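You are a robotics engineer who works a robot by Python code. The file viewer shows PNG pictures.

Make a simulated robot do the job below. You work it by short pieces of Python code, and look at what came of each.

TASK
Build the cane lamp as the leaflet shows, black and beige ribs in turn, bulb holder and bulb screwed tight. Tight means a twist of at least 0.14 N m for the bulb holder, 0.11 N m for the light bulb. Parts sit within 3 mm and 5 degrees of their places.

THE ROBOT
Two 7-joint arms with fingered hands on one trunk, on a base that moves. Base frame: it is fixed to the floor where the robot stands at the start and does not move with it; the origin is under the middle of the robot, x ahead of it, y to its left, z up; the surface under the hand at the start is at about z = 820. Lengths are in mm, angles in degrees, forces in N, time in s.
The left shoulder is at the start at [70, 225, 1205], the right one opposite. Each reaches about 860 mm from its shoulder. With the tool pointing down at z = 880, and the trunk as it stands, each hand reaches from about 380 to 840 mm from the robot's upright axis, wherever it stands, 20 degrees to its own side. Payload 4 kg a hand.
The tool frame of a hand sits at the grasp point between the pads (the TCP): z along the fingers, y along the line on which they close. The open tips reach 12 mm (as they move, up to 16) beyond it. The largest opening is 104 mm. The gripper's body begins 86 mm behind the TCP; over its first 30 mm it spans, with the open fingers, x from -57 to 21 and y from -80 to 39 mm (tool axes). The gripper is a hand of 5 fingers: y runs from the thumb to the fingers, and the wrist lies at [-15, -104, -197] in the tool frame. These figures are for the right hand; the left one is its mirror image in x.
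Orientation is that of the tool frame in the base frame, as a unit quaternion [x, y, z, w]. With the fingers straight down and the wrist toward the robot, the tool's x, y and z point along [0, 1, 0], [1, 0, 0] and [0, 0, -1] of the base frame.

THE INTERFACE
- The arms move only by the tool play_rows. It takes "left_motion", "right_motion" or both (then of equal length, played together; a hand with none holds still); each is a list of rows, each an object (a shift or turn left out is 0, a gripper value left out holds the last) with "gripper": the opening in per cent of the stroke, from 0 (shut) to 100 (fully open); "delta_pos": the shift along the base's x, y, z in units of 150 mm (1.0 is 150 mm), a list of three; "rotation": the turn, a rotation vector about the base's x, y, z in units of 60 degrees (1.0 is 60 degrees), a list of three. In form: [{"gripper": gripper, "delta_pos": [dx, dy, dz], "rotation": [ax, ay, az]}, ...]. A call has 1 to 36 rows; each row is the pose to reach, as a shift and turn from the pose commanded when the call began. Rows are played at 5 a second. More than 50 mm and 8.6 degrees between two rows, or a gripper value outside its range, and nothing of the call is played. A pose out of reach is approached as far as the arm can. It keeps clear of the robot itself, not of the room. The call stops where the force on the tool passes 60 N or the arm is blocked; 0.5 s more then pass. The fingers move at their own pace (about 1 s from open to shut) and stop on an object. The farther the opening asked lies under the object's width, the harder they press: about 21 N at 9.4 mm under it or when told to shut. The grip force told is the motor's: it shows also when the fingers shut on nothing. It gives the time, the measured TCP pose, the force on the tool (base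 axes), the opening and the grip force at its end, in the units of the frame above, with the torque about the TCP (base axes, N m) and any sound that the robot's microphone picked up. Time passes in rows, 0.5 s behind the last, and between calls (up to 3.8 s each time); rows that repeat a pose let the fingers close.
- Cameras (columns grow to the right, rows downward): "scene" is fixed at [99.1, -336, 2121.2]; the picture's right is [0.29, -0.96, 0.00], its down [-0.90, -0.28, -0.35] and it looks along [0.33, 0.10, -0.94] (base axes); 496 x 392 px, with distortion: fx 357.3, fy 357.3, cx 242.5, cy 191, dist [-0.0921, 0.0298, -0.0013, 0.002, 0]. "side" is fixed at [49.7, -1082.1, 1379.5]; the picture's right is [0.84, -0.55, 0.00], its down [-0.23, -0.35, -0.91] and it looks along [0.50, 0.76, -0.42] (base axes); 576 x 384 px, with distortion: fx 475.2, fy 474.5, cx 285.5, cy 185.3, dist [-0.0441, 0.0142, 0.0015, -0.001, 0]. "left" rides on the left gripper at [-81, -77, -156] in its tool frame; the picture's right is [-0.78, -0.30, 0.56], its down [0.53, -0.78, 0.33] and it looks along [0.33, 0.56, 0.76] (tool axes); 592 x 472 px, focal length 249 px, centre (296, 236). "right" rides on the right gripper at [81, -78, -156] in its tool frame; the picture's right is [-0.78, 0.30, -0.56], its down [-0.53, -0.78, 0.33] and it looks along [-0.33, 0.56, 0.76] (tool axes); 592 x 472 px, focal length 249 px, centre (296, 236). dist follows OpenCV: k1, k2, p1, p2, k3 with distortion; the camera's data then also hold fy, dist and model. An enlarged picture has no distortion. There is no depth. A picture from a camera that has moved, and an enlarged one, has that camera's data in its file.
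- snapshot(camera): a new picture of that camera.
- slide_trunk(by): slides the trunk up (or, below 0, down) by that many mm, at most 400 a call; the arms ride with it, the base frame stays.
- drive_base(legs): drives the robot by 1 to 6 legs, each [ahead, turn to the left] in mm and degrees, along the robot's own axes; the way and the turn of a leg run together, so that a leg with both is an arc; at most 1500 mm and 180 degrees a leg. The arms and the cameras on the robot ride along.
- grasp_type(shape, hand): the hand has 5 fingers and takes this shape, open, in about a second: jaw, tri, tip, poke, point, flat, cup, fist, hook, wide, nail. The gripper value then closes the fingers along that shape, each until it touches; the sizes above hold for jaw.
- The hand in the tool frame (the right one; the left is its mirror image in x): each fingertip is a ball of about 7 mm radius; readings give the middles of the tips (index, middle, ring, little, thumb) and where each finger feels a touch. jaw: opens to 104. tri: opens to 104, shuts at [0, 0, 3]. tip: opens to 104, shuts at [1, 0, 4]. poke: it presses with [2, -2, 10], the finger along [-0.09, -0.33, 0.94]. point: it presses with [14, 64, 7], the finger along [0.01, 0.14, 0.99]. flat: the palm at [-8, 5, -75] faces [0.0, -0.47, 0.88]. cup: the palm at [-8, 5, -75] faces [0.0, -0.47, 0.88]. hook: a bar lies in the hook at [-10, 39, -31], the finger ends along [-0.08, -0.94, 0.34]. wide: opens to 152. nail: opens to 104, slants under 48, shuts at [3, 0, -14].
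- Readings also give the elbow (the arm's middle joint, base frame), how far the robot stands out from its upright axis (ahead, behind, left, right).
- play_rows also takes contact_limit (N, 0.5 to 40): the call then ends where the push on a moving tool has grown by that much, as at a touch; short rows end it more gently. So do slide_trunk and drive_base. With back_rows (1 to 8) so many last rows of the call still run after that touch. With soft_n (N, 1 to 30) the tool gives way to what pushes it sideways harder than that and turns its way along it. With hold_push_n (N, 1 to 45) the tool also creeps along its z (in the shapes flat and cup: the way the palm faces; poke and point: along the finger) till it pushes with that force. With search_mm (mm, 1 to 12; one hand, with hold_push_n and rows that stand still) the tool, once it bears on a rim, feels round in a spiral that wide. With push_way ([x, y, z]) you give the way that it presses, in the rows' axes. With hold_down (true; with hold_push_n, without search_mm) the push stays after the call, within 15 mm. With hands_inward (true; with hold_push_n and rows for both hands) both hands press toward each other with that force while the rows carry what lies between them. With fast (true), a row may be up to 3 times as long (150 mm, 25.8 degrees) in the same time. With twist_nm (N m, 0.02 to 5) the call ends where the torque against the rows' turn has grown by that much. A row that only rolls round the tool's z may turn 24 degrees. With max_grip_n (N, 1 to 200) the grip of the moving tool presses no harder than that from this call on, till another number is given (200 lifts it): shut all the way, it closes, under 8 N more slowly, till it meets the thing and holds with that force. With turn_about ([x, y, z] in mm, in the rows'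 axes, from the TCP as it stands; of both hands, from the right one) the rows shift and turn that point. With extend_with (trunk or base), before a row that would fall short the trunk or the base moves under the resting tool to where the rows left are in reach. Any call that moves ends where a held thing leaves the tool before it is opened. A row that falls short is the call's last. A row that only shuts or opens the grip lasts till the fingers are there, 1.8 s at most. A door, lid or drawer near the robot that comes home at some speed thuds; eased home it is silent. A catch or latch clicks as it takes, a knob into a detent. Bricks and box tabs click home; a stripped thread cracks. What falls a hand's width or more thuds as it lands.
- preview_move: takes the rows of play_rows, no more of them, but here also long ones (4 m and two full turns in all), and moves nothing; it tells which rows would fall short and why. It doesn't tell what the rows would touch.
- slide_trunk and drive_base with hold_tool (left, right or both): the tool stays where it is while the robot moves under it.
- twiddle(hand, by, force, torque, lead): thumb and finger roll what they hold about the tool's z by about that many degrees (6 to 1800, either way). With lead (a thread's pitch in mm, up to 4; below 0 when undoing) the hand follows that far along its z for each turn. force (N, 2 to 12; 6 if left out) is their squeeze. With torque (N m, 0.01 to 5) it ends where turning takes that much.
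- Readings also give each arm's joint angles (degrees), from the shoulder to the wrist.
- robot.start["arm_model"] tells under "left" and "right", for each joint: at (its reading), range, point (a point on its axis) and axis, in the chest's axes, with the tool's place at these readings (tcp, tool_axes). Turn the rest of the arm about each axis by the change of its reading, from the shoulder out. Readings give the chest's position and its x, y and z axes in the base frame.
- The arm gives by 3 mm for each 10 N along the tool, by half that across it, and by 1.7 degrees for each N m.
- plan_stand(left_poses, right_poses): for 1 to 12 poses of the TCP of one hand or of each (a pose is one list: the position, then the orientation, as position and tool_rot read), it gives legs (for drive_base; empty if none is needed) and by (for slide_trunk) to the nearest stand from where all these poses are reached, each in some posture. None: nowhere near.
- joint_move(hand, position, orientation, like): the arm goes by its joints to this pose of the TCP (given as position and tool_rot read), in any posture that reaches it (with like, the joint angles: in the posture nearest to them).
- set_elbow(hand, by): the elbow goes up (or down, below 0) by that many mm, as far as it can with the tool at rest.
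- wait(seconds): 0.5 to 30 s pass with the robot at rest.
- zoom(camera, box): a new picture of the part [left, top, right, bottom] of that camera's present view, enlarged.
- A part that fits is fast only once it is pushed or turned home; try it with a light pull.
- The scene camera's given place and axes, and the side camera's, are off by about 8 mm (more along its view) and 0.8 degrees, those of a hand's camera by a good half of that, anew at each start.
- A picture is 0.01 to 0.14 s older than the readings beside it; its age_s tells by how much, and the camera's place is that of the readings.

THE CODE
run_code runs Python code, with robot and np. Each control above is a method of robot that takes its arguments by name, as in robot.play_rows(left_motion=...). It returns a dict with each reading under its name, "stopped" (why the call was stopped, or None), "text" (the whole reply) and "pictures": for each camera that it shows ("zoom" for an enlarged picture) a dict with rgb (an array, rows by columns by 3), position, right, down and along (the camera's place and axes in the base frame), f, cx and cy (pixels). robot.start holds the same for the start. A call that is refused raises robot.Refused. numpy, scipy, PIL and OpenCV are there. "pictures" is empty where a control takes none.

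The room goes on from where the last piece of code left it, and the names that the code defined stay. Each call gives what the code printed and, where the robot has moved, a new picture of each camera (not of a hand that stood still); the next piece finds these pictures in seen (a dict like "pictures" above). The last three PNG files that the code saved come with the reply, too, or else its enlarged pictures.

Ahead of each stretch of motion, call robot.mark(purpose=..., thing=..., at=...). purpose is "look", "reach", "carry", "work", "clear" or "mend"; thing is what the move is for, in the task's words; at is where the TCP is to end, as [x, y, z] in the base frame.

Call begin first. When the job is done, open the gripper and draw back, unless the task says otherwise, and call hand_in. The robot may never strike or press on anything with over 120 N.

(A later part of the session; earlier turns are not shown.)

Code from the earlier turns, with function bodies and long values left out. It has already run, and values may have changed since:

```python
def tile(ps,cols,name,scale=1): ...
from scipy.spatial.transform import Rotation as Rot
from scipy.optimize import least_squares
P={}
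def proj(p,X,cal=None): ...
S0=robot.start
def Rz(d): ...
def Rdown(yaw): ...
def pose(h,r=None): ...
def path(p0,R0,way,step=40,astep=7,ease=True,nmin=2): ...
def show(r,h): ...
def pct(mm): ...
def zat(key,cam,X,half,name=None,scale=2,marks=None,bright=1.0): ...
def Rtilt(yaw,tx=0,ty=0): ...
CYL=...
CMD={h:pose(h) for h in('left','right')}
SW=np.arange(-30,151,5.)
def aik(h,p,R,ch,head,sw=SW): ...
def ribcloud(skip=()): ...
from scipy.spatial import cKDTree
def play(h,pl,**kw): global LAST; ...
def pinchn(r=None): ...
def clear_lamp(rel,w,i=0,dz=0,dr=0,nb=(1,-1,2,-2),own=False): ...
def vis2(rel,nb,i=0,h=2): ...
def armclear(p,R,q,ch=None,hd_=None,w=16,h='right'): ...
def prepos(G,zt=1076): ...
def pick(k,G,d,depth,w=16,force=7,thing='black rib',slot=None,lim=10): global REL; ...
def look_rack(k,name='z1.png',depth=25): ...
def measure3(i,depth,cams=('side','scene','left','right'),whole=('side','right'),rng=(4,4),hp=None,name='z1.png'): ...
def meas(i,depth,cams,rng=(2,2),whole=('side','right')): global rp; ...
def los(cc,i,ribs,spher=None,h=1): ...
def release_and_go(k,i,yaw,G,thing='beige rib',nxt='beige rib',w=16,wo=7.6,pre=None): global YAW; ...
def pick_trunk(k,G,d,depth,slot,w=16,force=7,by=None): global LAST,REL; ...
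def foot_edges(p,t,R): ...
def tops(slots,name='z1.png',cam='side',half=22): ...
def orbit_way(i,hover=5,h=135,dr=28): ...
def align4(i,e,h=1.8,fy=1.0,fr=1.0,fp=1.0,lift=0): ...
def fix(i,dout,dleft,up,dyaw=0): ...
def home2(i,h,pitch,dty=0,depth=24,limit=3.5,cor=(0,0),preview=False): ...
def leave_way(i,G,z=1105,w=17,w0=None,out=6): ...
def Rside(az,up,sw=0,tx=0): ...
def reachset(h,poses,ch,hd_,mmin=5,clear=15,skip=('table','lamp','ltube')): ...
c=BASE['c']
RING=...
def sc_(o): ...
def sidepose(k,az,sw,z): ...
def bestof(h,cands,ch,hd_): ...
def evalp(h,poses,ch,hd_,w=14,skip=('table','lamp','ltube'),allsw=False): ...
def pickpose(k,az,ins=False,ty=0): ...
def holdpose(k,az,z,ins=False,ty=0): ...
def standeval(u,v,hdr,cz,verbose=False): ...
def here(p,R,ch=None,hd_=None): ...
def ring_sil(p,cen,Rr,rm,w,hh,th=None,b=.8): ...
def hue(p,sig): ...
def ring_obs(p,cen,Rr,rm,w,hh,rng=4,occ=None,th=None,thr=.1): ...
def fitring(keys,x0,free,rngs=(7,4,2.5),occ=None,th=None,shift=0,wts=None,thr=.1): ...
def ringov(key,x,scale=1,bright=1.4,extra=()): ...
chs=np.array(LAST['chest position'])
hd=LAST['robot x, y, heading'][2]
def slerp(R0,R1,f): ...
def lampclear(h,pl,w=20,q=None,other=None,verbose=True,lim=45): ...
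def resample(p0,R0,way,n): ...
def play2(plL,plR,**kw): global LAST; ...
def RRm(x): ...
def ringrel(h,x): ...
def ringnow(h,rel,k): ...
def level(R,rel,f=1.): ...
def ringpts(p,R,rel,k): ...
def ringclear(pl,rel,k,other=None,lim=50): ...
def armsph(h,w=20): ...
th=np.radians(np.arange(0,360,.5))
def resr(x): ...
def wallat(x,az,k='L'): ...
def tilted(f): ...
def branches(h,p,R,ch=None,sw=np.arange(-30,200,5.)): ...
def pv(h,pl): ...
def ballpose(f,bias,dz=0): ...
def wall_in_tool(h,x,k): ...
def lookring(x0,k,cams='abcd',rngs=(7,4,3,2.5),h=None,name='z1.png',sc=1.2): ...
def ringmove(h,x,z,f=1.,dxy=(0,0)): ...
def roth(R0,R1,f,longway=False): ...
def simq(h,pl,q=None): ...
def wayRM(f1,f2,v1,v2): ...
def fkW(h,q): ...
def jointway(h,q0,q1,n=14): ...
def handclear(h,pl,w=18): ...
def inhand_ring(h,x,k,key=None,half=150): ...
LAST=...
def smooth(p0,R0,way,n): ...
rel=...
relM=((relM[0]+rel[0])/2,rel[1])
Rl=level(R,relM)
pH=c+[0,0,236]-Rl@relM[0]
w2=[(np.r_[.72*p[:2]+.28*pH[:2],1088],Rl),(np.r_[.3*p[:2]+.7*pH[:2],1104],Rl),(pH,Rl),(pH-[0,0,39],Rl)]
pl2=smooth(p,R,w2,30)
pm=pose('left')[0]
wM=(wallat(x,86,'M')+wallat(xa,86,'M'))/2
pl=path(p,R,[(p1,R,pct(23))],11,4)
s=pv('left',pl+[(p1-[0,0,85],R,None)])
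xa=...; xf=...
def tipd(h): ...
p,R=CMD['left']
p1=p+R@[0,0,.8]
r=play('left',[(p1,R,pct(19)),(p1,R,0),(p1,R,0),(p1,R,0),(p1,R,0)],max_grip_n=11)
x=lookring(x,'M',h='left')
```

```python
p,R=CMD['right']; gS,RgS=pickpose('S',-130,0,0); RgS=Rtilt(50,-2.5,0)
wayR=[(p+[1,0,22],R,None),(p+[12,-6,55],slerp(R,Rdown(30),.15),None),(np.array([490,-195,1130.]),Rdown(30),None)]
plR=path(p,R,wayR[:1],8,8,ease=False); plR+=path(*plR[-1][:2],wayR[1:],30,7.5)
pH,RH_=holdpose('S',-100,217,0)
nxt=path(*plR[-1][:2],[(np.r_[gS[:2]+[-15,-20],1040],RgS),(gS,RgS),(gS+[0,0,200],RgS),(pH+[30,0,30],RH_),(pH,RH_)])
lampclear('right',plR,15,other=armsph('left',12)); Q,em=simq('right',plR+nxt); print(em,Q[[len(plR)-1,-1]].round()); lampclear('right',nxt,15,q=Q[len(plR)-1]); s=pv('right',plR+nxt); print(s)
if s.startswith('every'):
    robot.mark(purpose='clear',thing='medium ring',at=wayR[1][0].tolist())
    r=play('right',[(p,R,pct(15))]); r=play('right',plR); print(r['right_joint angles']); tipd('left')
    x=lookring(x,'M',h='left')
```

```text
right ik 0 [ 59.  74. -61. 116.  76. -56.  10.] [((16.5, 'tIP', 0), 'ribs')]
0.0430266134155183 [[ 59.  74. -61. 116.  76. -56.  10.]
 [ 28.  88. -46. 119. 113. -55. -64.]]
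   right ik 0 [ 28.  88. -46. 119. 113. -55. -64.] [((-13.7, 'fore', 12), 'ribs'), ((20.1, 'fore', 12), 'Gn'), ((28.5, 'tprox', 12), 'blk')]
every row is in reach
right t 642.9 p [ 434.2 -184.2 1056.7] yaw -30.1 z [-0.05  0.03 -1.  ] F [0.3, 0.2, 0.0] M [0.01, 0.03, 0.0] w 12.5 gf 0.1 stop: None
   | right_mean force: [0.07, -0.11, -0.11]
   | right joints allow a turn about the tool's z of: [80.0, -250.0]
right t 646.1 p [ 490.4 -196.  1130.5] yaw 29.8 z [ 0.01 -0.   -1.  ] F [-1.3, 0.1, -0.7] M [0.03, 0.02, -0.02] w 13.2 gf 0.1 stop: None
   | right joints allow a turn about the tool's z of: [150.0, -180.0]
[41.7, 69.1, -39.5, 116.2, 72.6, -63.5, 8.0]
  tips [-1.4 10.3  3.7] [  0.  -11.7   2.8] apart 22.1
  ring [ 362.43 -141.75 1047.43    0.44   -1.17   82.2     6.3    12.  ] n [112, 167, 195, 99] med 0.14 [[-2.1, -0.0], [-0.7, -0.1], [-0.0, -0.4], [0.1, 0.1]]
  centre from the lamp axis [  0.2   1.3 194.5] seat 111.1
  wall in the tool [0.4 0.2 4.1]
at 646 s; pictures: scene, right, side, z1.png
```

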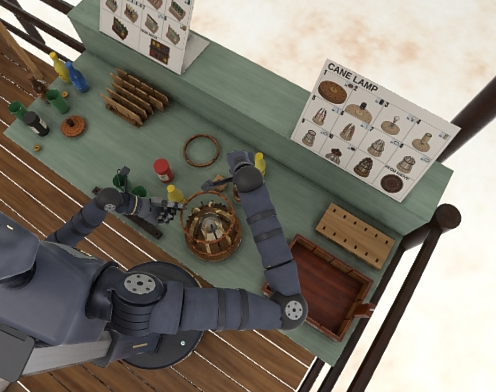

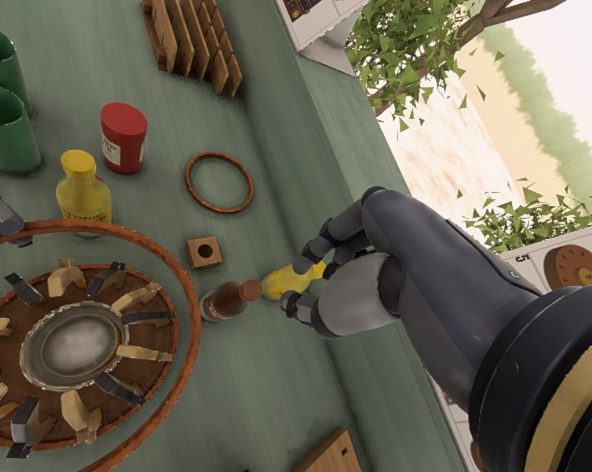

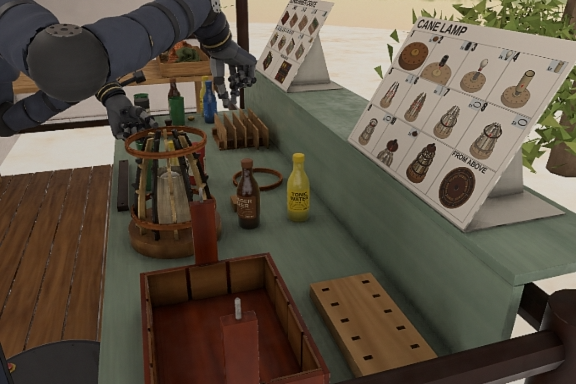

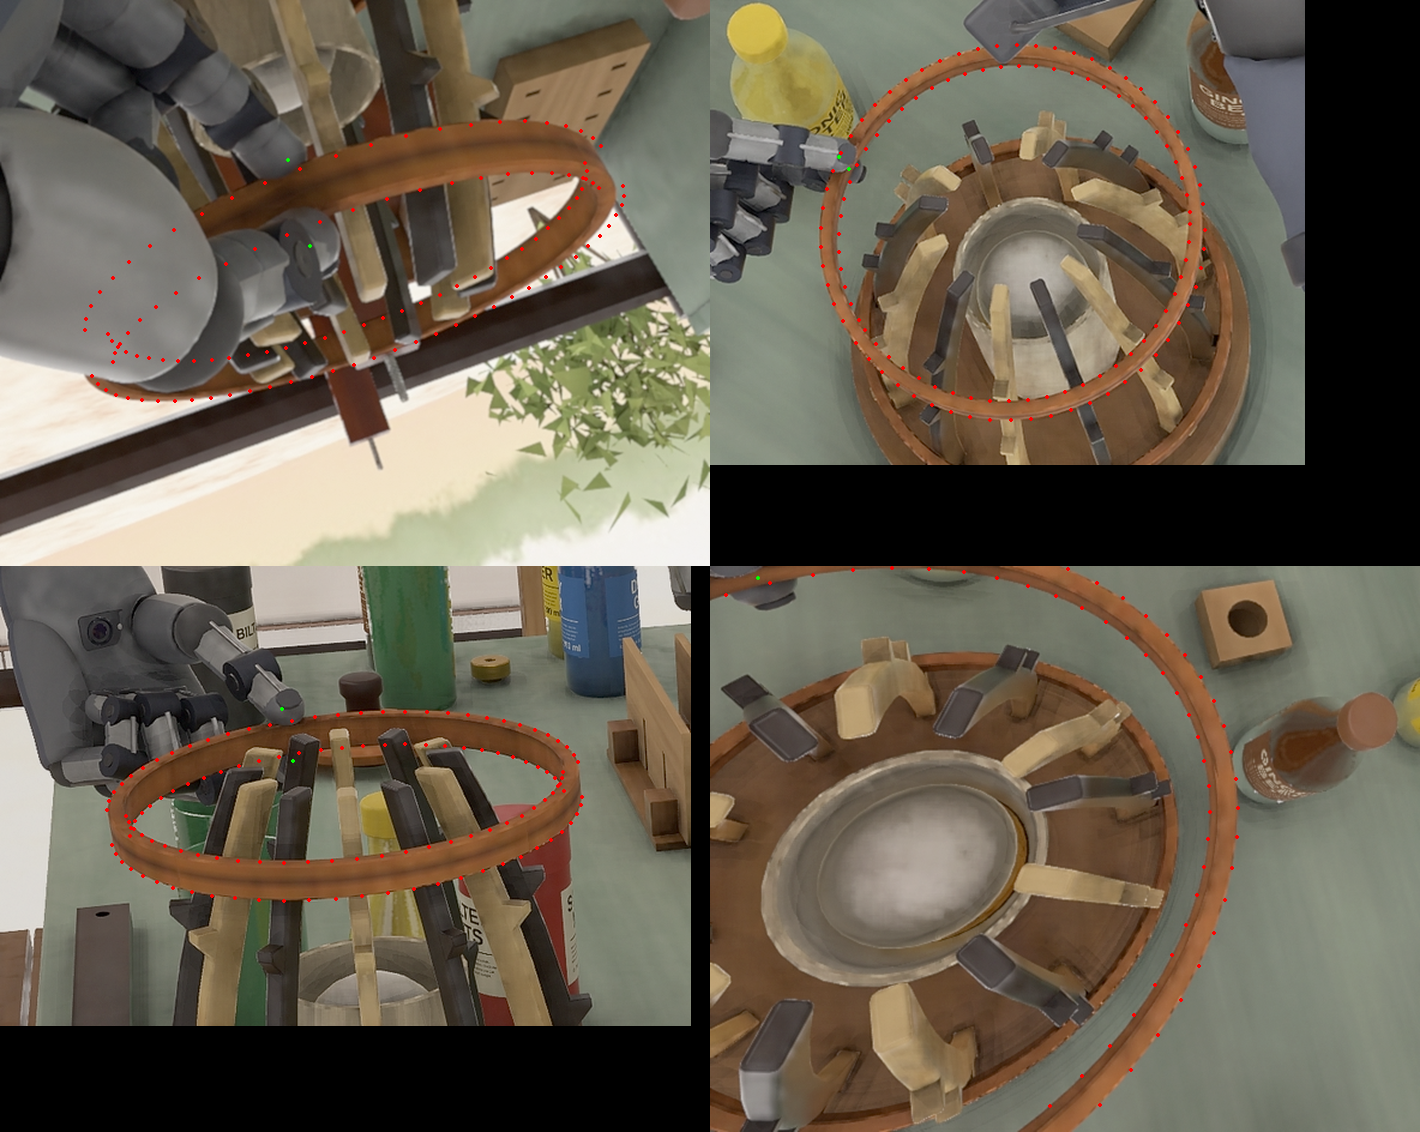

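```python
pa,Ra=ringmove('left',x,180,1); pb,Rb=ringmove('left',x,121,1)
pl=smooth(*CMD['left'],[(pa,Ra),(pb,Rb)],12); lampclear('left',pl+[(pb-[0,0,10],Rb,pct(17))],10); s=pv('left',pl+[(pb-[0,0,10],Rb,None)]); print(s)
if s.startswith('every'):
    robot.mark(purpose='carry',thing='medium ring',at=(pb-[0,0,8.5]).tolist())
    r=play('left',pl,contact_limit=4); tipd('left'); print(r['left_joint angles'])
    x=lookring(np.r_[c+[0,0,121],0,0,x[5:]],'M',h='left')
```

```text
left ik 0 [ -8.  -3. -33. 105.  30. -61. 133.] [((10.7, 'itip', 12), 'ribs'), ((38.5, 'ttip', 12), 'ltube'), ((43.6, 'imcp', 12), 'Y2')]
every row is in reach
left t 649.9 p [366.9 -56.1 975.8] yaw 177.8 z [ 0.28 -0.96 -0.  ] F [0.4, 0.1, 0.0] M [0.0, 0.01, 0.05] w 9.9 gf 11.7 stop: None
   | left_touch: [[-1.4, 5.5, 4.0], -, -, -, [0.7, -6.2, 2.2]]
   | left joints allow a turn about the tool's z of: [80.0, -80.0]
  tips [-1.9  9.2  3.9] [  0.  -13.4   2.7] apart 22.7
[-3.1, 3.5, -40.3, 107.4, 30.8, -58.6, 143.2]
  ring [ 362.86 -142.35  972.28    1.68   -4.69   82.2     6.3    12.  ] n [64, 130, 166, 104] med 0.24 [[-1.6, -0.4], [-0.2, -0.0], [0.0, -0.3], [0.3, 0.0]]
  centre from the lamp axis [  0.7   0.6 119.4] seat 111.1
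  wall in the tool [0.3 0.7 4.3]
at 650 s; pictures: scene, left, side, z1.png
```

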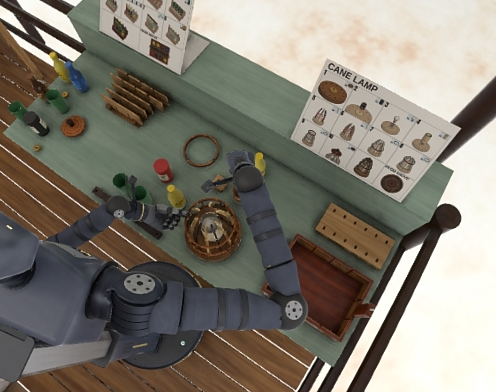

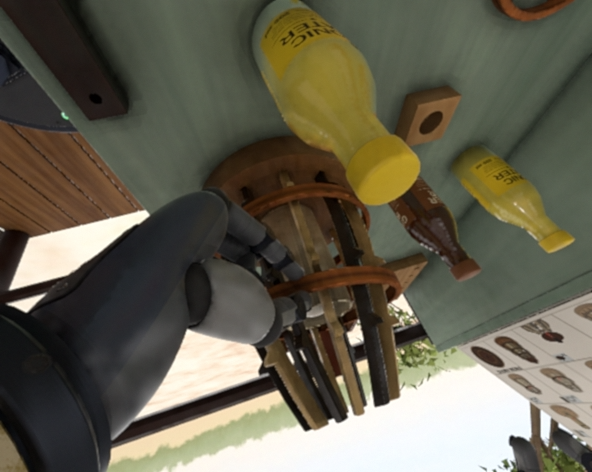

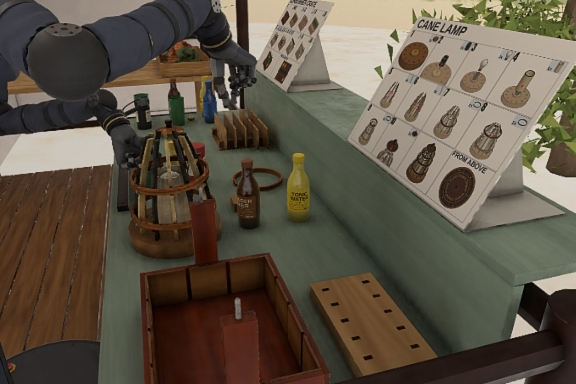

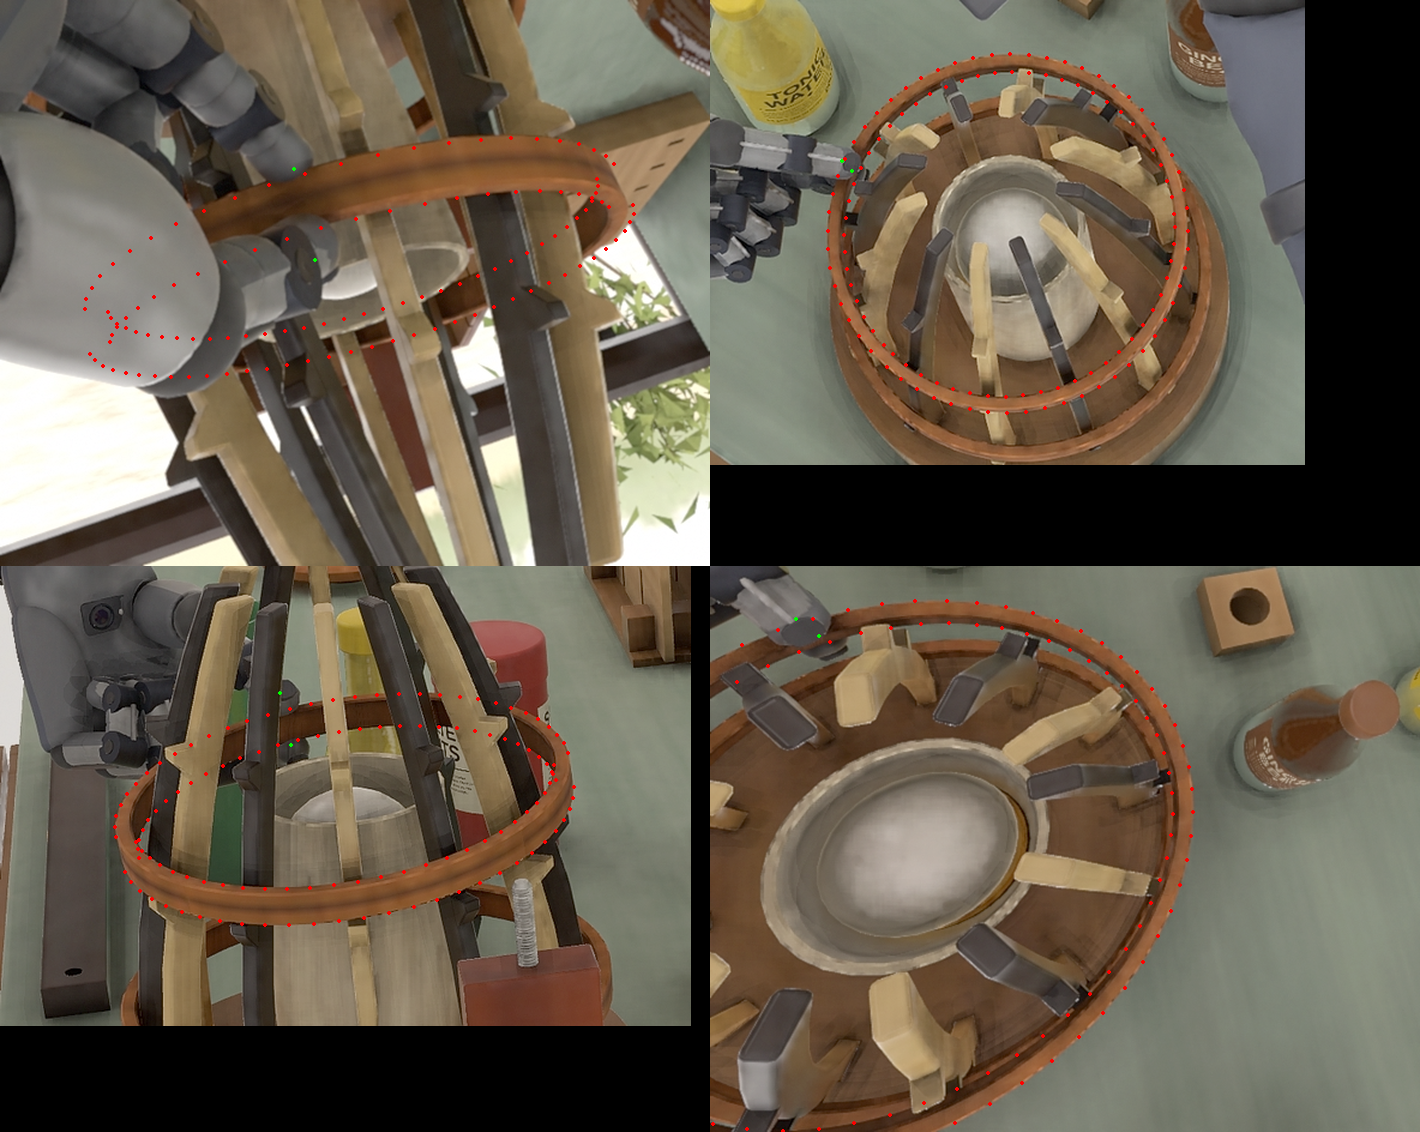

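```python
p,R=CMD['left']; wM=wallat(x,86,'M'); D=Rot.from_rotvec(-.6*np.radians([x[3],x[4],0])).as_matrix(); dz=wM[2]-c[2]-112.6; print(dz)
p1=wM+D@(p-wM)+[-.5,-.6,-dz]
pl=smooth(p,R,[(p1,D@R)],6); r=play('left',pl+[pl[-1]],contact_limit=3); tipd('left')
x=lookring(np.r_[c+[0,0,112.5],0,0,x[5:]],'M',h='left')
```

```text
9.576425573196076
left t 651.4 p [365.4 -56.6 966.3] yaw -161.3 z [ 0.28 -0.96  0.  ] F [0.1, -0.3, 0.0] M [0.02, -0.01, 0.0] w 9.9 gf 11.1 stop: None
   | left_touch: [[-1.8, 6.2, 4.5], -, -, -, [-1.2, -6.3, 2.7]]
   | left joints allow a turn about the tool's z of: [80.0, -80.0]
  tips [-1.9  9.2  3.9] [  0.  -13.4   2.7] apart 22.7
  ring [ 363.69 -142.97  965.66    0.11   -0.25   82.2     6.3    12.  ] n [60, 116, 155, 98] med 0.21 [[-1.8, 0.1], [-0.0, -0.0], [0.0, -0.0], [0.1, -0.0]]
  centre from the lamp axis [  1.5   0.  112.8] seat 111.1
  wall in the tool [0.7 0.5 4.2]
at 651 s; pictures: scene, left, side, z1.png
```

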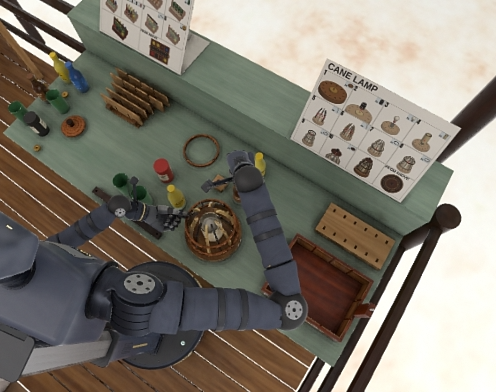

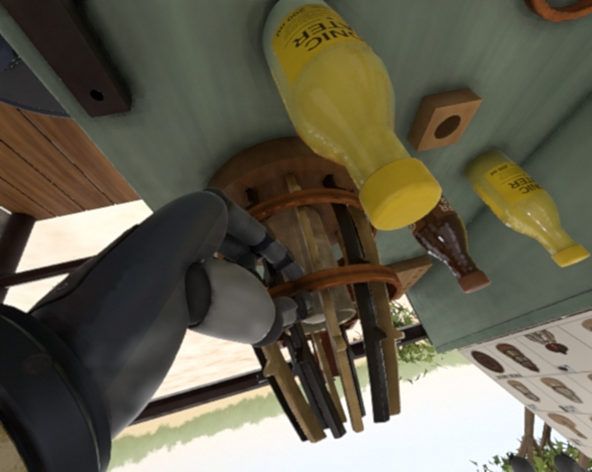

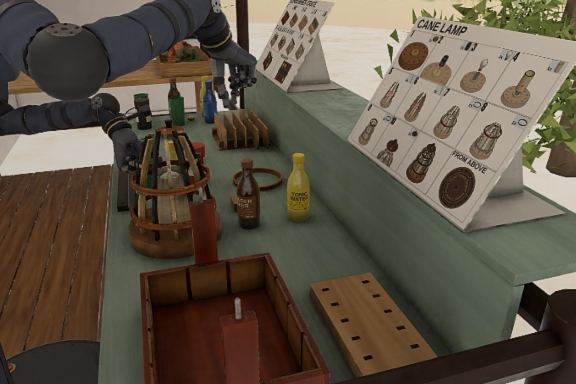

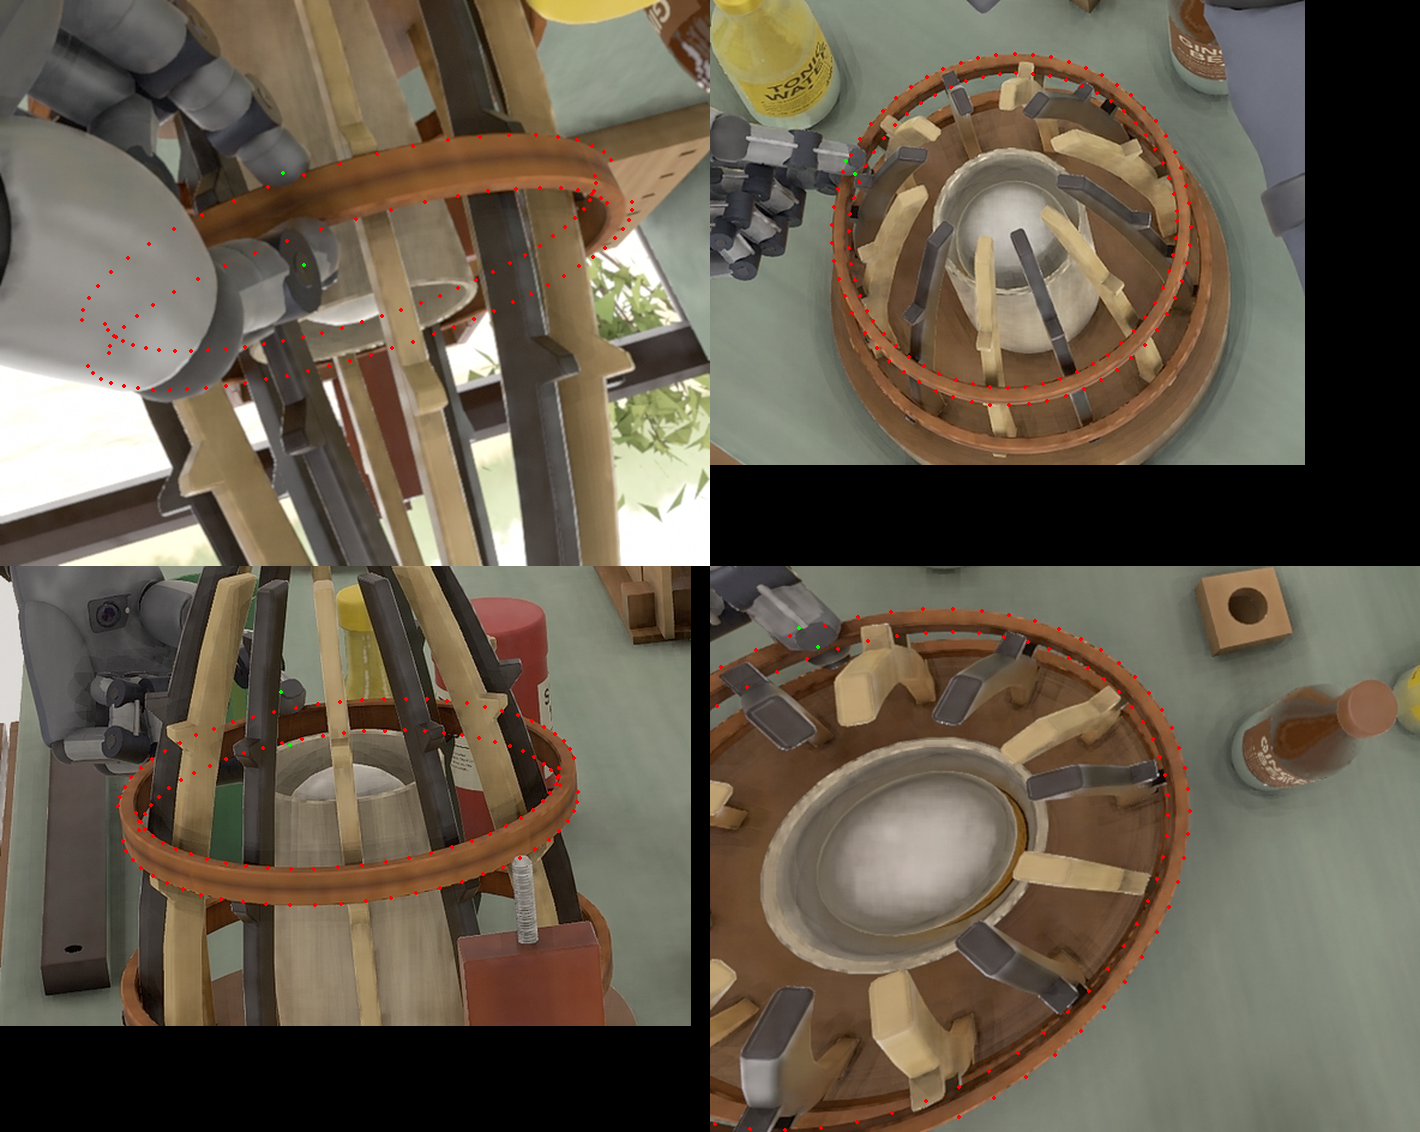

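```python
def basefit(keys):
    x0=np.array([c[0],c[1],836.3,0,0,100,8,33.3]); out=[]
    for k in keys:
        xx=x0.copy(); p=P[k]
        for rng in(6,3,2.5):
            q,n,ok,s=ring_obs(p,xx[:3],np.eye(3),*xx[5:],rng=rng,thr=.03); A=ring_sil(p,xx[:3],np.eye(3),*xx[5:])[0]; ok&=np.linalg.norm(A[:,:2]-xx[:2],axis=1)>xx[5]+1
            f=lambda v:((proj(p,ring_sil(p,np.r_[v[:2],xx[2]],np.eye(3),v[2],*xx[6:])[0])-q)*n).sum(1)[ok]/s
            so=least_squares(f,xx[[0,1,5]],loss='cauchy',f_scale=.3); xx[[0,1,5]]=so.x
        print(k,'base centre',(xx[:2]-c[:2]).round(2),'radius %.1f'%(xx[5]+4),ok.sum(),'med %.2f'%np.median(abs(so.fun))); out.append(xx)
    return out
zat('b2','scene',c+[0,0,40],42,None); zat('c2','side',c+[0,0,30],62,None)
o=basefit(['b2','c2'])
for k in('b2','c2'):
    for kk,z in(('L',37.6),('M',112.8)):
        xx=fitring([k],np.r_[c+[1,0,z],0,0,RING[kk]['r'],6.3,12],[0,1],rngs=(3,2.5),thr=.04); print(k,kk,(xx[:2]-c[:2]).round(2))
tile([ringov('b2',o[0],1.4),ringov('c2',o[1],1.3)],2,'z1.png')
```

```text
b2 base centre [-0.08 -0.12] radius 104.0 75 med 0.10
c2 base centre [0.15 0.36] radius 104.0 42 med 0.09
  ring [ 363.51 -143.76  890.51    0.      0.     91.05    6.3    12.  ] n [30] med 0.21 
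b2 L [ 1.31 -0.76]
  ring [ 363.82 -142.8   965.71    0.      0.     82.2     6.3    12.  ] n [115] med 0.15 
b2 M [1.62 0.2 ]
  ring [ 363.41 -143.62  890.51    0.      0.     91.05    6.3    12.  ] n [89] med 0.36 
c2 L [ 1.21 -0.62]
  ring [ 363.57 -143.59  965.71    0.      0.     82.2     6.3    12.  ] n [118] med 0.43 
c2 M [ 1.37 -0.59]
at 651 s; pictures: z1.png
```

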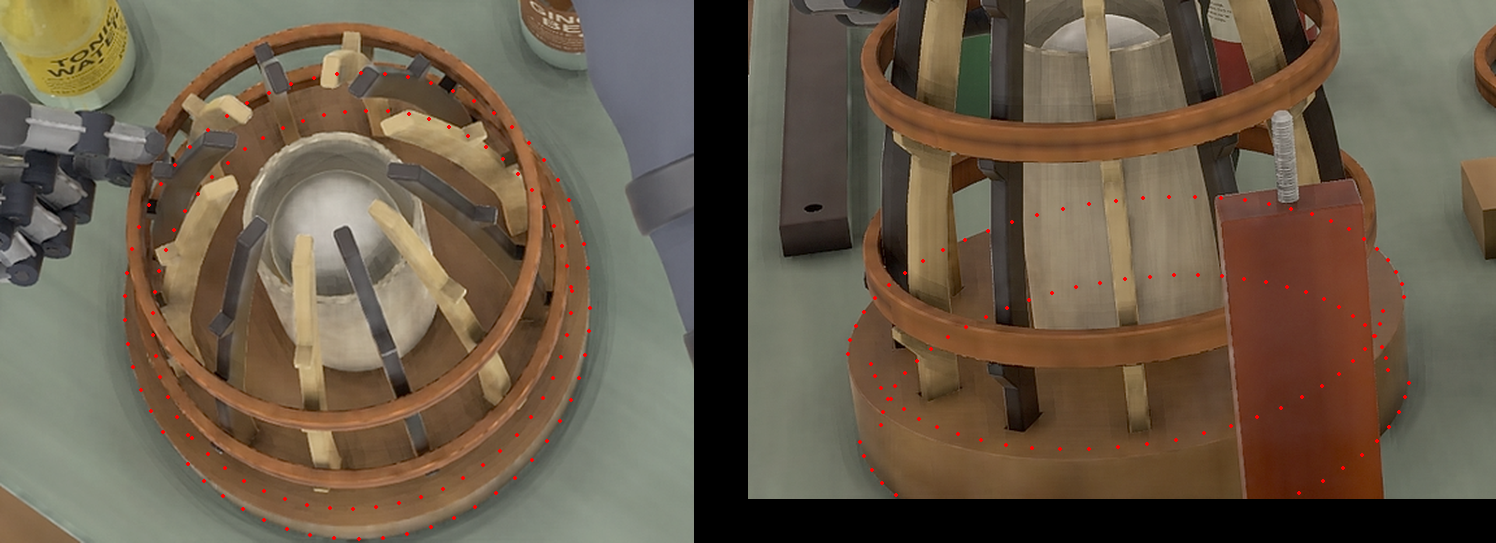

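```python
p,R=CMD['left']; p1=p+[-1.3,0,.2]; R1=Rz(-.3)@R
r=play('left',[((p+p1)/2,R,None),(p1,R1,None),(p1,R1,None)])
robot.mark(purpose='clear',thing='medium ring',at=(p1-35*R1[:,2]).tolist())
r=play('left',[(p1,R1,pct(18))]); r=play('left',[(p1-d*R1[:,2],R1,None) for d in(4,11,21,33)])
x=lookring(x,'M'); xM=x.copy()
CYL['cage']=(c.copy(),45,1063); CYL['cage2']=(c.copy(),72,1025); CYL['cage3']=(c.copy(),90,972)
for az in(-100,-115,-130,-150,180,150):
    for ty in(0,15):
        o=evalp('right',[pickpose('S',az,0,ty)],chs,hd,allsw=True)
        print(az,ty,[(m[3],m[0],m[1]) for m in (o or [])[-6:]])
```

```text
left t 652.4 p [365.1 -56.5 964.8] yaw -163.0 z [ 0.27 -0.96  0.  ] F [0.1, 0.2, -0.2] M [-0.02, -0.04, 0.0] w 9.9 gf 10.8 stop: None
   | left_touch: [[-0.9, 6.6, 4.8], -, -, -, [-1.7, -7.2, 3.8]]
   | left joints allow a turn about the tool's z of: [80.0, -80.0]
left t 653.1 p [365.  -56.7 964.9] yaw -162.8 z [ 0.27 -0.96  0.  ] F [0.3, 0.4, 0.0] M [0.0, 0.0, -0.01] w 13.1 gf 0.0 stop: None
   | left joints allow a turn about the tool's z of: [80.0, -80.0]
left t 654.4 p [356.9 -24.7 966. ] yaw -161.1 z [ 0.28 -0.96  0.  ] F [0.3, -1.0, 0.5] M [0.02, 0.0, -0.02] w 18.6 gf 0.1 stop: None
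   | left joints allow a turn about the tool's z of: [100.0, -80.0]
  ring [ 362.17 -145.03  963.99   -0.02   -0.09   82.2     6.3    12.  ] n [67, 111, 125, 94] med 0.18 [[-0.8, 0.1], [-1.0, -1.2], [0.0, -1.6], [0.7, 0.1]]
  centre from the lamp axis [ -0.   -2.  111.1] seat 111.1
-100 0 []
-100 15 []
-115 0 []
-115 15 []
-130 0 [(45, 36, (-25, 'cage', 'fore')), (60, 39, (-13, 'cage', 'fore')), (75, 39, (0, 'cage', 'fore')), (90, 39, (14, 'cage', 'fore')), (105, 36, (27, 'cage', 'fore')), (120, 12, (30, 'blk', 'tprox'))]
-130 15 []
-150 0 [(50, 40, (-40, 'cage', 'fore')), (65, 44, (-28, 'cage', 'fore')), (80, 46, (-14, 'cage', 'fore')), (95, 45, (1, 'cage', 'fore')), (110, 32, (16, 'cage', 'fore')), (125, 16, (27, 'Y2n', 'cam'))]
-150 15 [(30, 33, (-46, 'cage', 'fore')), (45, 38, (-38, 'cage', 'fore')), (60, 41, (-26, 'cage', 'fore')), (75, 44, (-11, 'cage', 'fore')), (90, 44, (4, 'cage', 'fore')), (105, 35, (17, 'cage', 'fore'))]
180 0 [(45, 34, (-44, 'cage', 'fore')), (60, 38, (-30, 'cage', 'fore')), (75, 39, (-13, 'cage', 'fore')), (90, 39, (4, 'cage', 'fore')), (105, 32, (20, 'cage', 'fore')), (120, 17, (22, 'Y2n', 'fore'))]
180 15 [(55, 41, (-54, 'cage', 'fore')), (70, 44, (-42, 'cage', 'fore')), (85, 45, (-26, 'cage', 'fore')), (100, 39, (-9, 'cage', 'fore')), (115, 24, (7, 'cage', 'fore')), (130, 9, (23, 'cage', 'fore'))]
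150 0 [(45, 21, (5, 'red', 'flange')), (60, 23, (5, 'red', 'flange')), (75, 23, (5, 'red', 'flange')), (90, 23, (5, 'red', 'flange')), (105, 21, (5, 'red', 'flange')), (120, 15, (5, 'red', 'flange'))]
150 15 [(50, 30, (-30, 'cage', 'fore')), (65, 33, (-17, 'cage', 'fore')), (80, 33, (-3, 'cage', 'fore')), (95, 32, (8, 'Y2n', 'fore')), (110, 24, (8, 'Y2n', 'fore')), (125, 11, (8, 'Y2n', 'fore'))]
at 654 s; pictures: scene, left, side, z1.png
```

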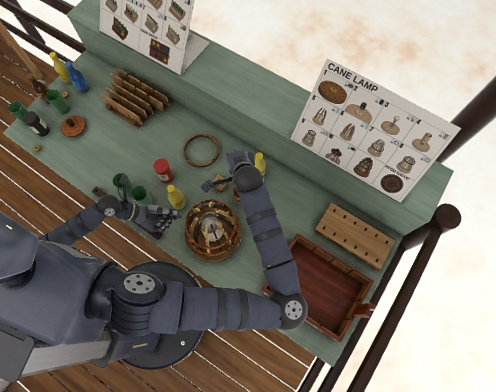

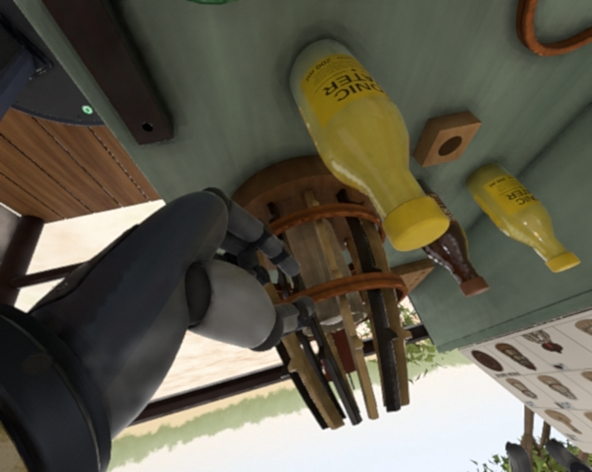

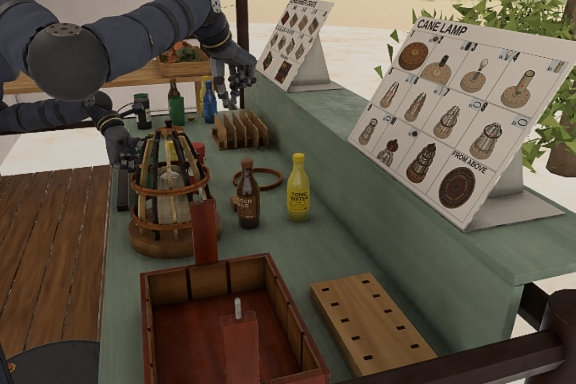

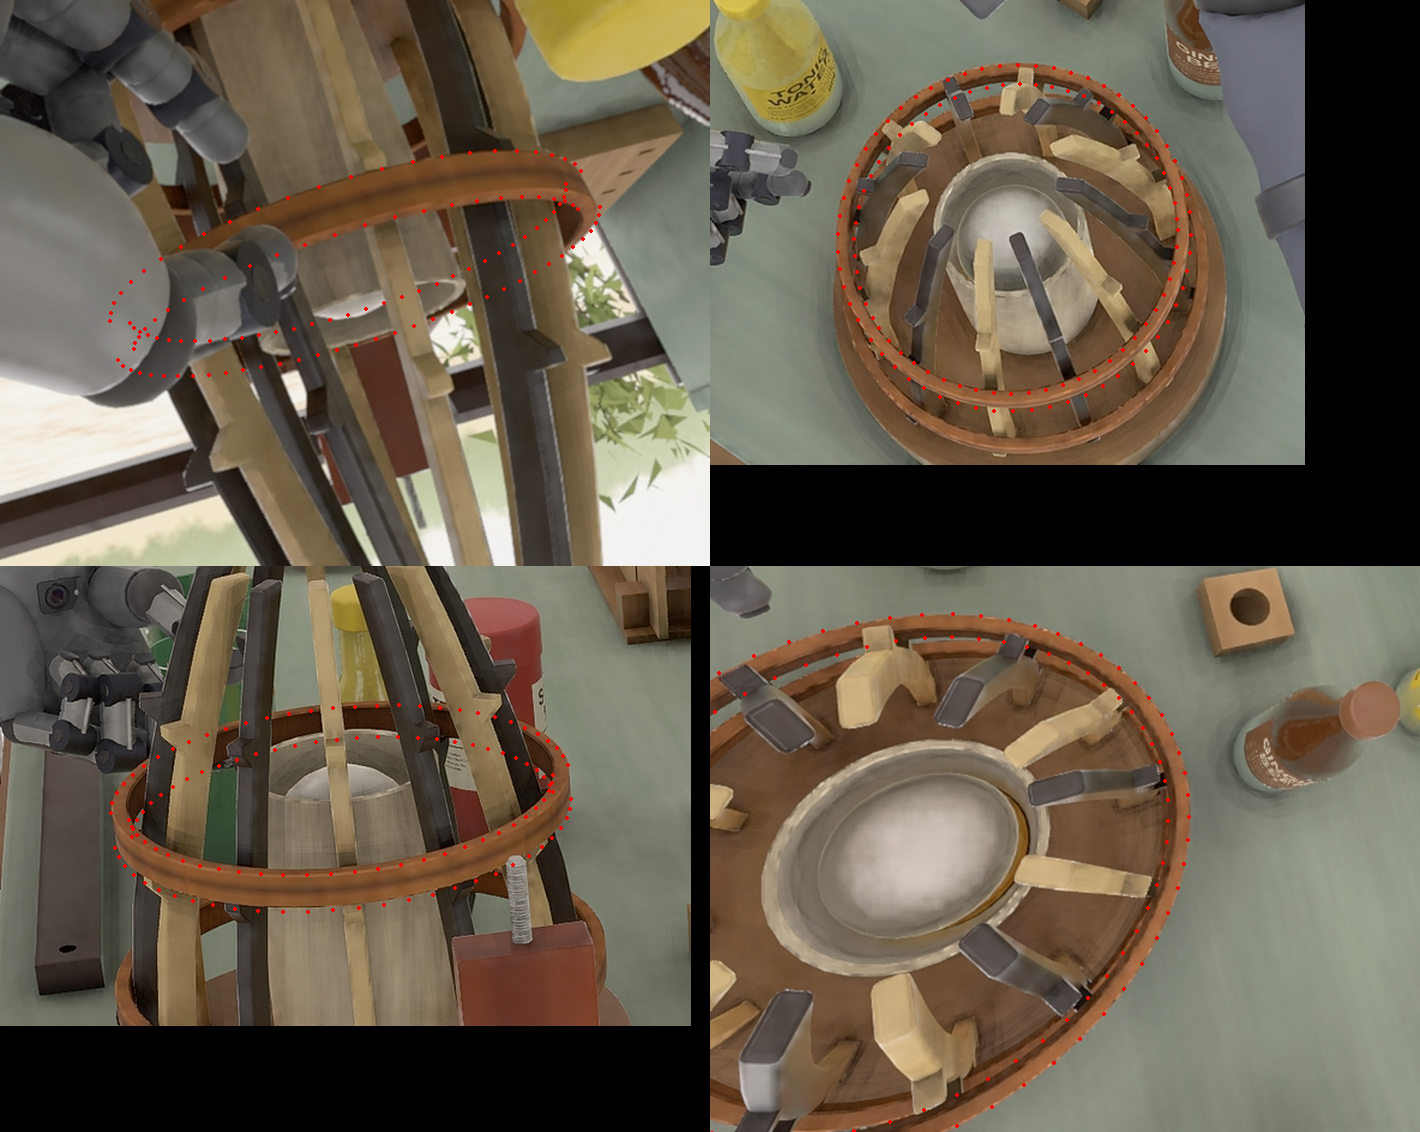

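```python
def ringcheck(k,z,show_=False):
    zat('b2','scene',c+[0,0,z],36,None); zat('c2','side',c+[0,0,z],52,None)
    xx=fitring(['b2','c2'],np.r_[c+[0,0,z],0,0,RING[k]['r'],6.3,12],[0,1,2,3,4],rngs=(4,3,2.5),thr=.04); print(k,'off',(xx[:3]-c).round(2),'tilt',xx[3:5].round(2))
    if show_: tile([ringov('b2',xx,1.4),ringov('c2',xx,1.3)],2,'z1.png')
    return xx
xL=ringcheck('L',37.6); xM=ringcheck('M',112.6,True)
```

```text
ring [ 363.51 -143.58  890.44   -0.14    0.11   91.05    6.3    12.  ] n [39, 100] med 0.27 
L off [ 1.31 -0.58 37.53] tilt [-0.14  0.11]
  ring [ 362.74 -144.07  965.44    0.1     0.03   82.2     6.3    12.  ] n [126, 155] med 0.20 
M off [  0.54  -1.07 112.53] tilt [0.1  0.03]
at 654 s; pictures: z1.png
```

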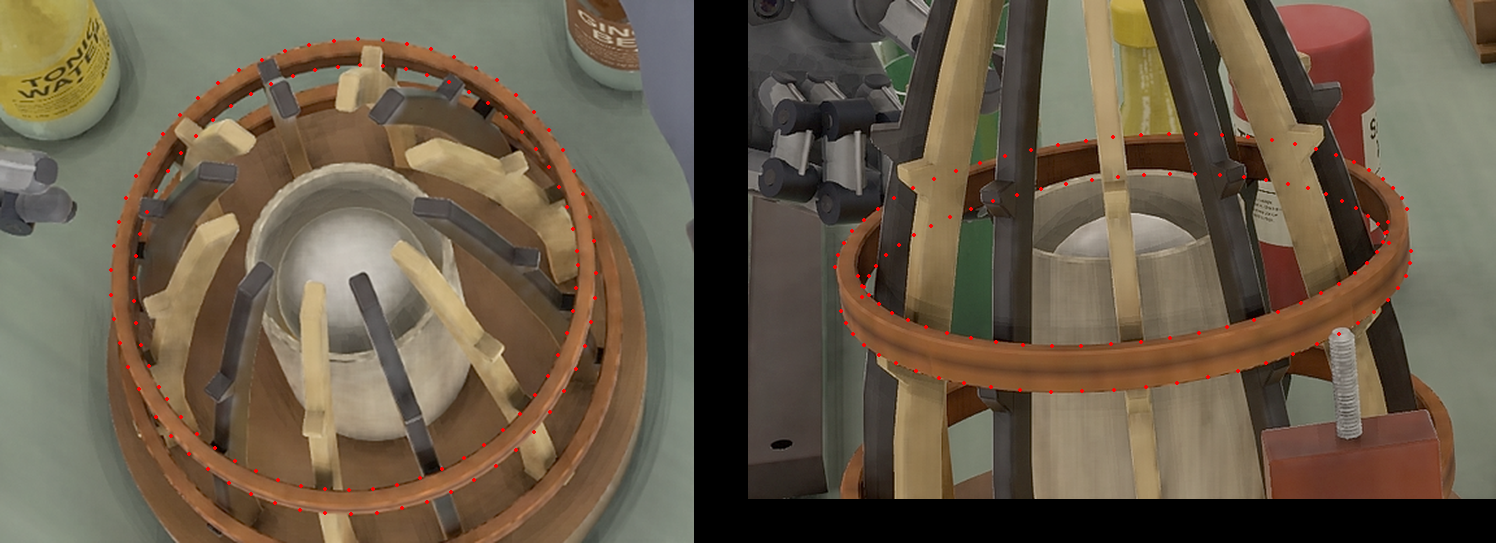

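```python
SK=('table','lamp','ltube','cage','cage2','cage3')
for az in(100,110,120,130,140):
    o=evalp('left',[pickpose('S',az,0,0)],chs,hd,allsw=True); print('pick',az,[(m[3],m[0],m[1]) for m in (o or [])][::2])
for az in(86,116): print('hold',az,evalp('left',[holdpose('S',az,217)],chs,hd,skip=SK))
for az,sw in((-64,0),(-64,-12),(-94,15),(-34,-20),(-124,0),(-94,0)):
    o=evalp('right',[sidepose('S',az,sw,z) for z in(166,210)],chs,hd,skip=SK,allsw=True); print('side',az,sw,[(m[3],m[0],m[1][:3]) for m in (o or [])][::2], o and o[len(o)//2][4])
```

```text
pick 100 []
pick 110 []
pick 120 []
pick 130 [(-10, 9, (20, 'red', 'flange')), (20, 17, (20, 'red', 'flange')), (50, 22, (20, 'red', 'flange')), (80, 25, (20, 'red', 'flange')), (110, 23, (20, 'red', 'flange'))]
pick 140 [(-5, 10, (8, 'red', 'flange')), (25, 19, (8, 'red', 'flange')), (55, 25, (8, 'red', 'flange')), (85, 26, (8, 'red', 'flange')), (115, 22, (8, 'red', 'flange'))]
hold 86 (30, (117, 'Y2n', 'ttip'), 281, 70, [67.0, 7.0, -83.0, 99.0, 69.0, -60.0, -3.0])
hold 116 (26, (146, 'Y2n', 'ttip'), 245, 70, [66.0, 3.0, -88.0, 111.0, 41.0, -72.0, 46.0])
side -64 0 [(70, 10, (54, 'boltL', 'fore')), (100, 27, (74, 'postL', 'palm2'))] [53.0, 63.0, -79.0, 71.0, 130.0, -87.0, 58.0]
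side -64 -12 [(55, 9, (34, 'boltL', 'fore')), (85, 28, (54, 'postL', 'palm2')), (115, 17, (54, 'postL', 'palm2'))] [24.0, 63.0, -41.0, 79.0, 120.0, -86.0, 71.0]
side -94 15 [(55, 9, (19, 'boltL', 'flange')), (85, 29, (19, 'boltL', 'flange')), (115, 19, (19, 'boltL', 'flange'))] [6.0, 65.0, -24.0, 86.0, 118.0, -85.0, 73.0]
side -34 -20 [(75, 8, (45, 'Gn', 'imcp')), (105, 22, (45, 'Gn', 'imcp'))] [66.0, 52.0, -96.0, 61.0, 134.0, -92.0, 51.0]
side -124 0 [(25, 10, (30, 'boltL', 'cam')), (55, 20, (30, 'boltL', 'cam')), (85, 10, (30, 'boltL', 'cam'))] [-36.0, 26.0, 32.0, 118.0, 88.0, -76.0, 106.0]
side -94 0 [(45, 11, (4, 'boltL', 'flange')), (75, 34, (4, 'boltL', 'flange')), (105, 27, (4, 'boltL', 'flange'))] [-16.0, 57.0, 4.0, 95.0, 111.0, -80.0, 85.0]
at 654 s; pictures: none, as the robot has not moved
```

```python
for k in('cage','cage2','cage3'): CYL.pop(k,None)
def ringcloud(k,z): return c+[0,0,z]+RING[k]['r']*np.c_[np.cos(th),np.sin(th),0*th][::6]
_rc=ribcloud
def ribcloud(skip): return np.r_[_rc(skip),np.concatenate([ringcloud(k,z+d) for k,z in PLACED for d in(-3,3)])]
PLACED=[('L',37.5),('M',112.5)]; TREE=cKDTree(ribcloud(()))
gS,_=pickpose('S',129,0,0); RgS=Rtilt(129-180,-2.5,0)
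pl0,Rl0=CMD['left']; outL=[]
for zb in(100,130):
  for pe in([480,80,1120],[540,80,1080],[440,60,1130]):
    for s in(40,70):
        back=[(pl0-18*Rl0[:,2]+[0,0,zb],Rl0,pct(14))]; q0=simq('left',path(pl0,Rl0,back))[0][-1]; o=aik('left',np.array(pe,float),RgS,chs,hd); q1=o[0][np.argmin(np.abs(SW-s))]
        jw=[(p,R,pct(14)) for p,R,_ in jointway('left',q0,q1,8)]; way=back+jw[:-1]+[(np.array(pe,float),RgS,pct(14)),(np.r_[gS[:2]+[-8,0],975],RgS,pct(14)),(gS+[0,0,30],RgS,pct(14))]
        pl=path(pl0,Rl0,way,44,8.2); cl=handclear('left',pl[2:-3]); Q,em=simq('left',pl); s_=pv('left',pl); print(zb,pe,s,len(pl),cl,round(em),Q[-1].round(),s_[:60]); outL.append(((zb,tuple(pe),s),way))
pr0,Rr0=CMD['right']; pS,RS3=sidepose('S',-64,-12,210); preR=pS-45*RS3[:,2]
for s in(85,100):
    o=aik('right',preR,RS3,chs,hd); q1=o[0][np.argmin(np.abs(SW-s))]; jw=jointway('right',np.array(LAST['right_joint angles']),q1,8); way=jw[:-1]+[(preR,RS3,None)]
    pl=path(pr0,Rr0,way,40,8); print('right',s,len(pl),handclear('right',pl,24),pv('right',pl+[(pS,RS3,None),(pS-[0,0,45],RS3,None)])[:80]); lampclear('right',pl+[(pS,RS3,None),(pS-[0,0,45],RS3,None)],24)
way=[((pr0+preR)/2+[15,-25,15],slerp(Rr0,RS3,.5),None),(preR,RS3,None)]; pl=path(pr0,Rr0,way,40,8); print('plain',len(pl),handclear('right',pl,24),pv('right',pl+[(pS,RS3,None),(pS-[0,0,45],RS3,None)])[:80]); lampclear('right',pl+[(pS,RS3,None),(pS-[0,0,45],RS3,None)],24)
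```

```text
100 [480, 80, 1120] 40 36 (51.4, 'red', 'tIP', 30) 0 [ 51.   6. -71.  44.  67. -34. -21.] every row is in reach
100 [480, 80, 1120] 70 35 (52.2, 'red', 'tIP', 29) 0 [ 51.   7. -71.  44.  67. -33. -21.] every row is in reach
100 [540, 80, 1080] 40 33 (46.8, 'Y2n', 'lpip', 10) 0 [ 51.   6. -70.  44.  66. -34. -21.] every row is in reach
100 [540, 80, 1080] 70 32 (40.1, 'ribs', 'itip', 10) 0 [ 51.   6. -71.  44.  67. -34. -21.] every row is in reach
100 [440, 60, 1130] 40 37 (51.7, 'red', 'tIP', 31) 0 [ 51.   7. -72.  44.  68. -33. -21.] every row is in reach
100 [440, 60, 1130] 70 37 (51.8, 'red', 'tIP', 31) 0 [ 52.   7. -72.  44.  68. -33. -20.] every row is in reach
130 [480, 80, 1120] 40 38 (50.8, 'red', 'tIP', 32) 0 [ 51.   6. -71.  44.  67. -34. -21.] every row is in reach
130 [480, 80, 1120] 70 37 (51.4, 'red', 'tIP', 31) 0 [ 51.   7. -71.  44.  67. -33. -21.] every row is in reach
130 [540, 80, 1080] 40 38 (49.9, 'red', 'tIP', 32) 0 [ 51.   6. -70.  44.  66. -34. -21.] every row is in reach
130 [540, 80, 1080] 70 36 (45.2, 'ribs', 'itip', 13) 0 [ 51.   6. -70.  44.  66. -34. -21.] every row is in reach
130 [440, 60, 1130] 40 39 (51.0, 'red', 'tIP', 33) 0 [ 51.   7. -72.  44.  68. -33. -21.] every row is in reach
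130 [440, 60, 1130] 70 37 (52.2, 'red', 'tIP', 31) 0 [ 52.   7. -72.  44.  68. -33. -20.] every row is in reach
right 85 18 (42.5, 'ribs', 'itip', 12) every row is in reach
   right ik 0 [ 27.  65. -46.  79. 123. -84.  70.] [((8.0, 'itip', 19), 'ribs'), ((29.8, 'itip', 19), 'ltube')]
right 100 18 (30.6, 'ribs', 'itip', 10) every row is in reach
   right ik 0 [ 28.  65. -47.  79. 123. -84.  70.] [((8.0, 'itip', 19), 'ribs'), ((29.8, 'itip', 19), 'ltube')]
plain 18 (49.2, 'ribs', 'itip', 17) every row is in reach
   right ik 0 [ 30.  66. -51.  79. 125. -83.  69.] [((8.0, 'itip', 19), 'ribs'), ((29.8, 'itip', 19), 'ltube')]
at 654 s; pictures: scene, side
```

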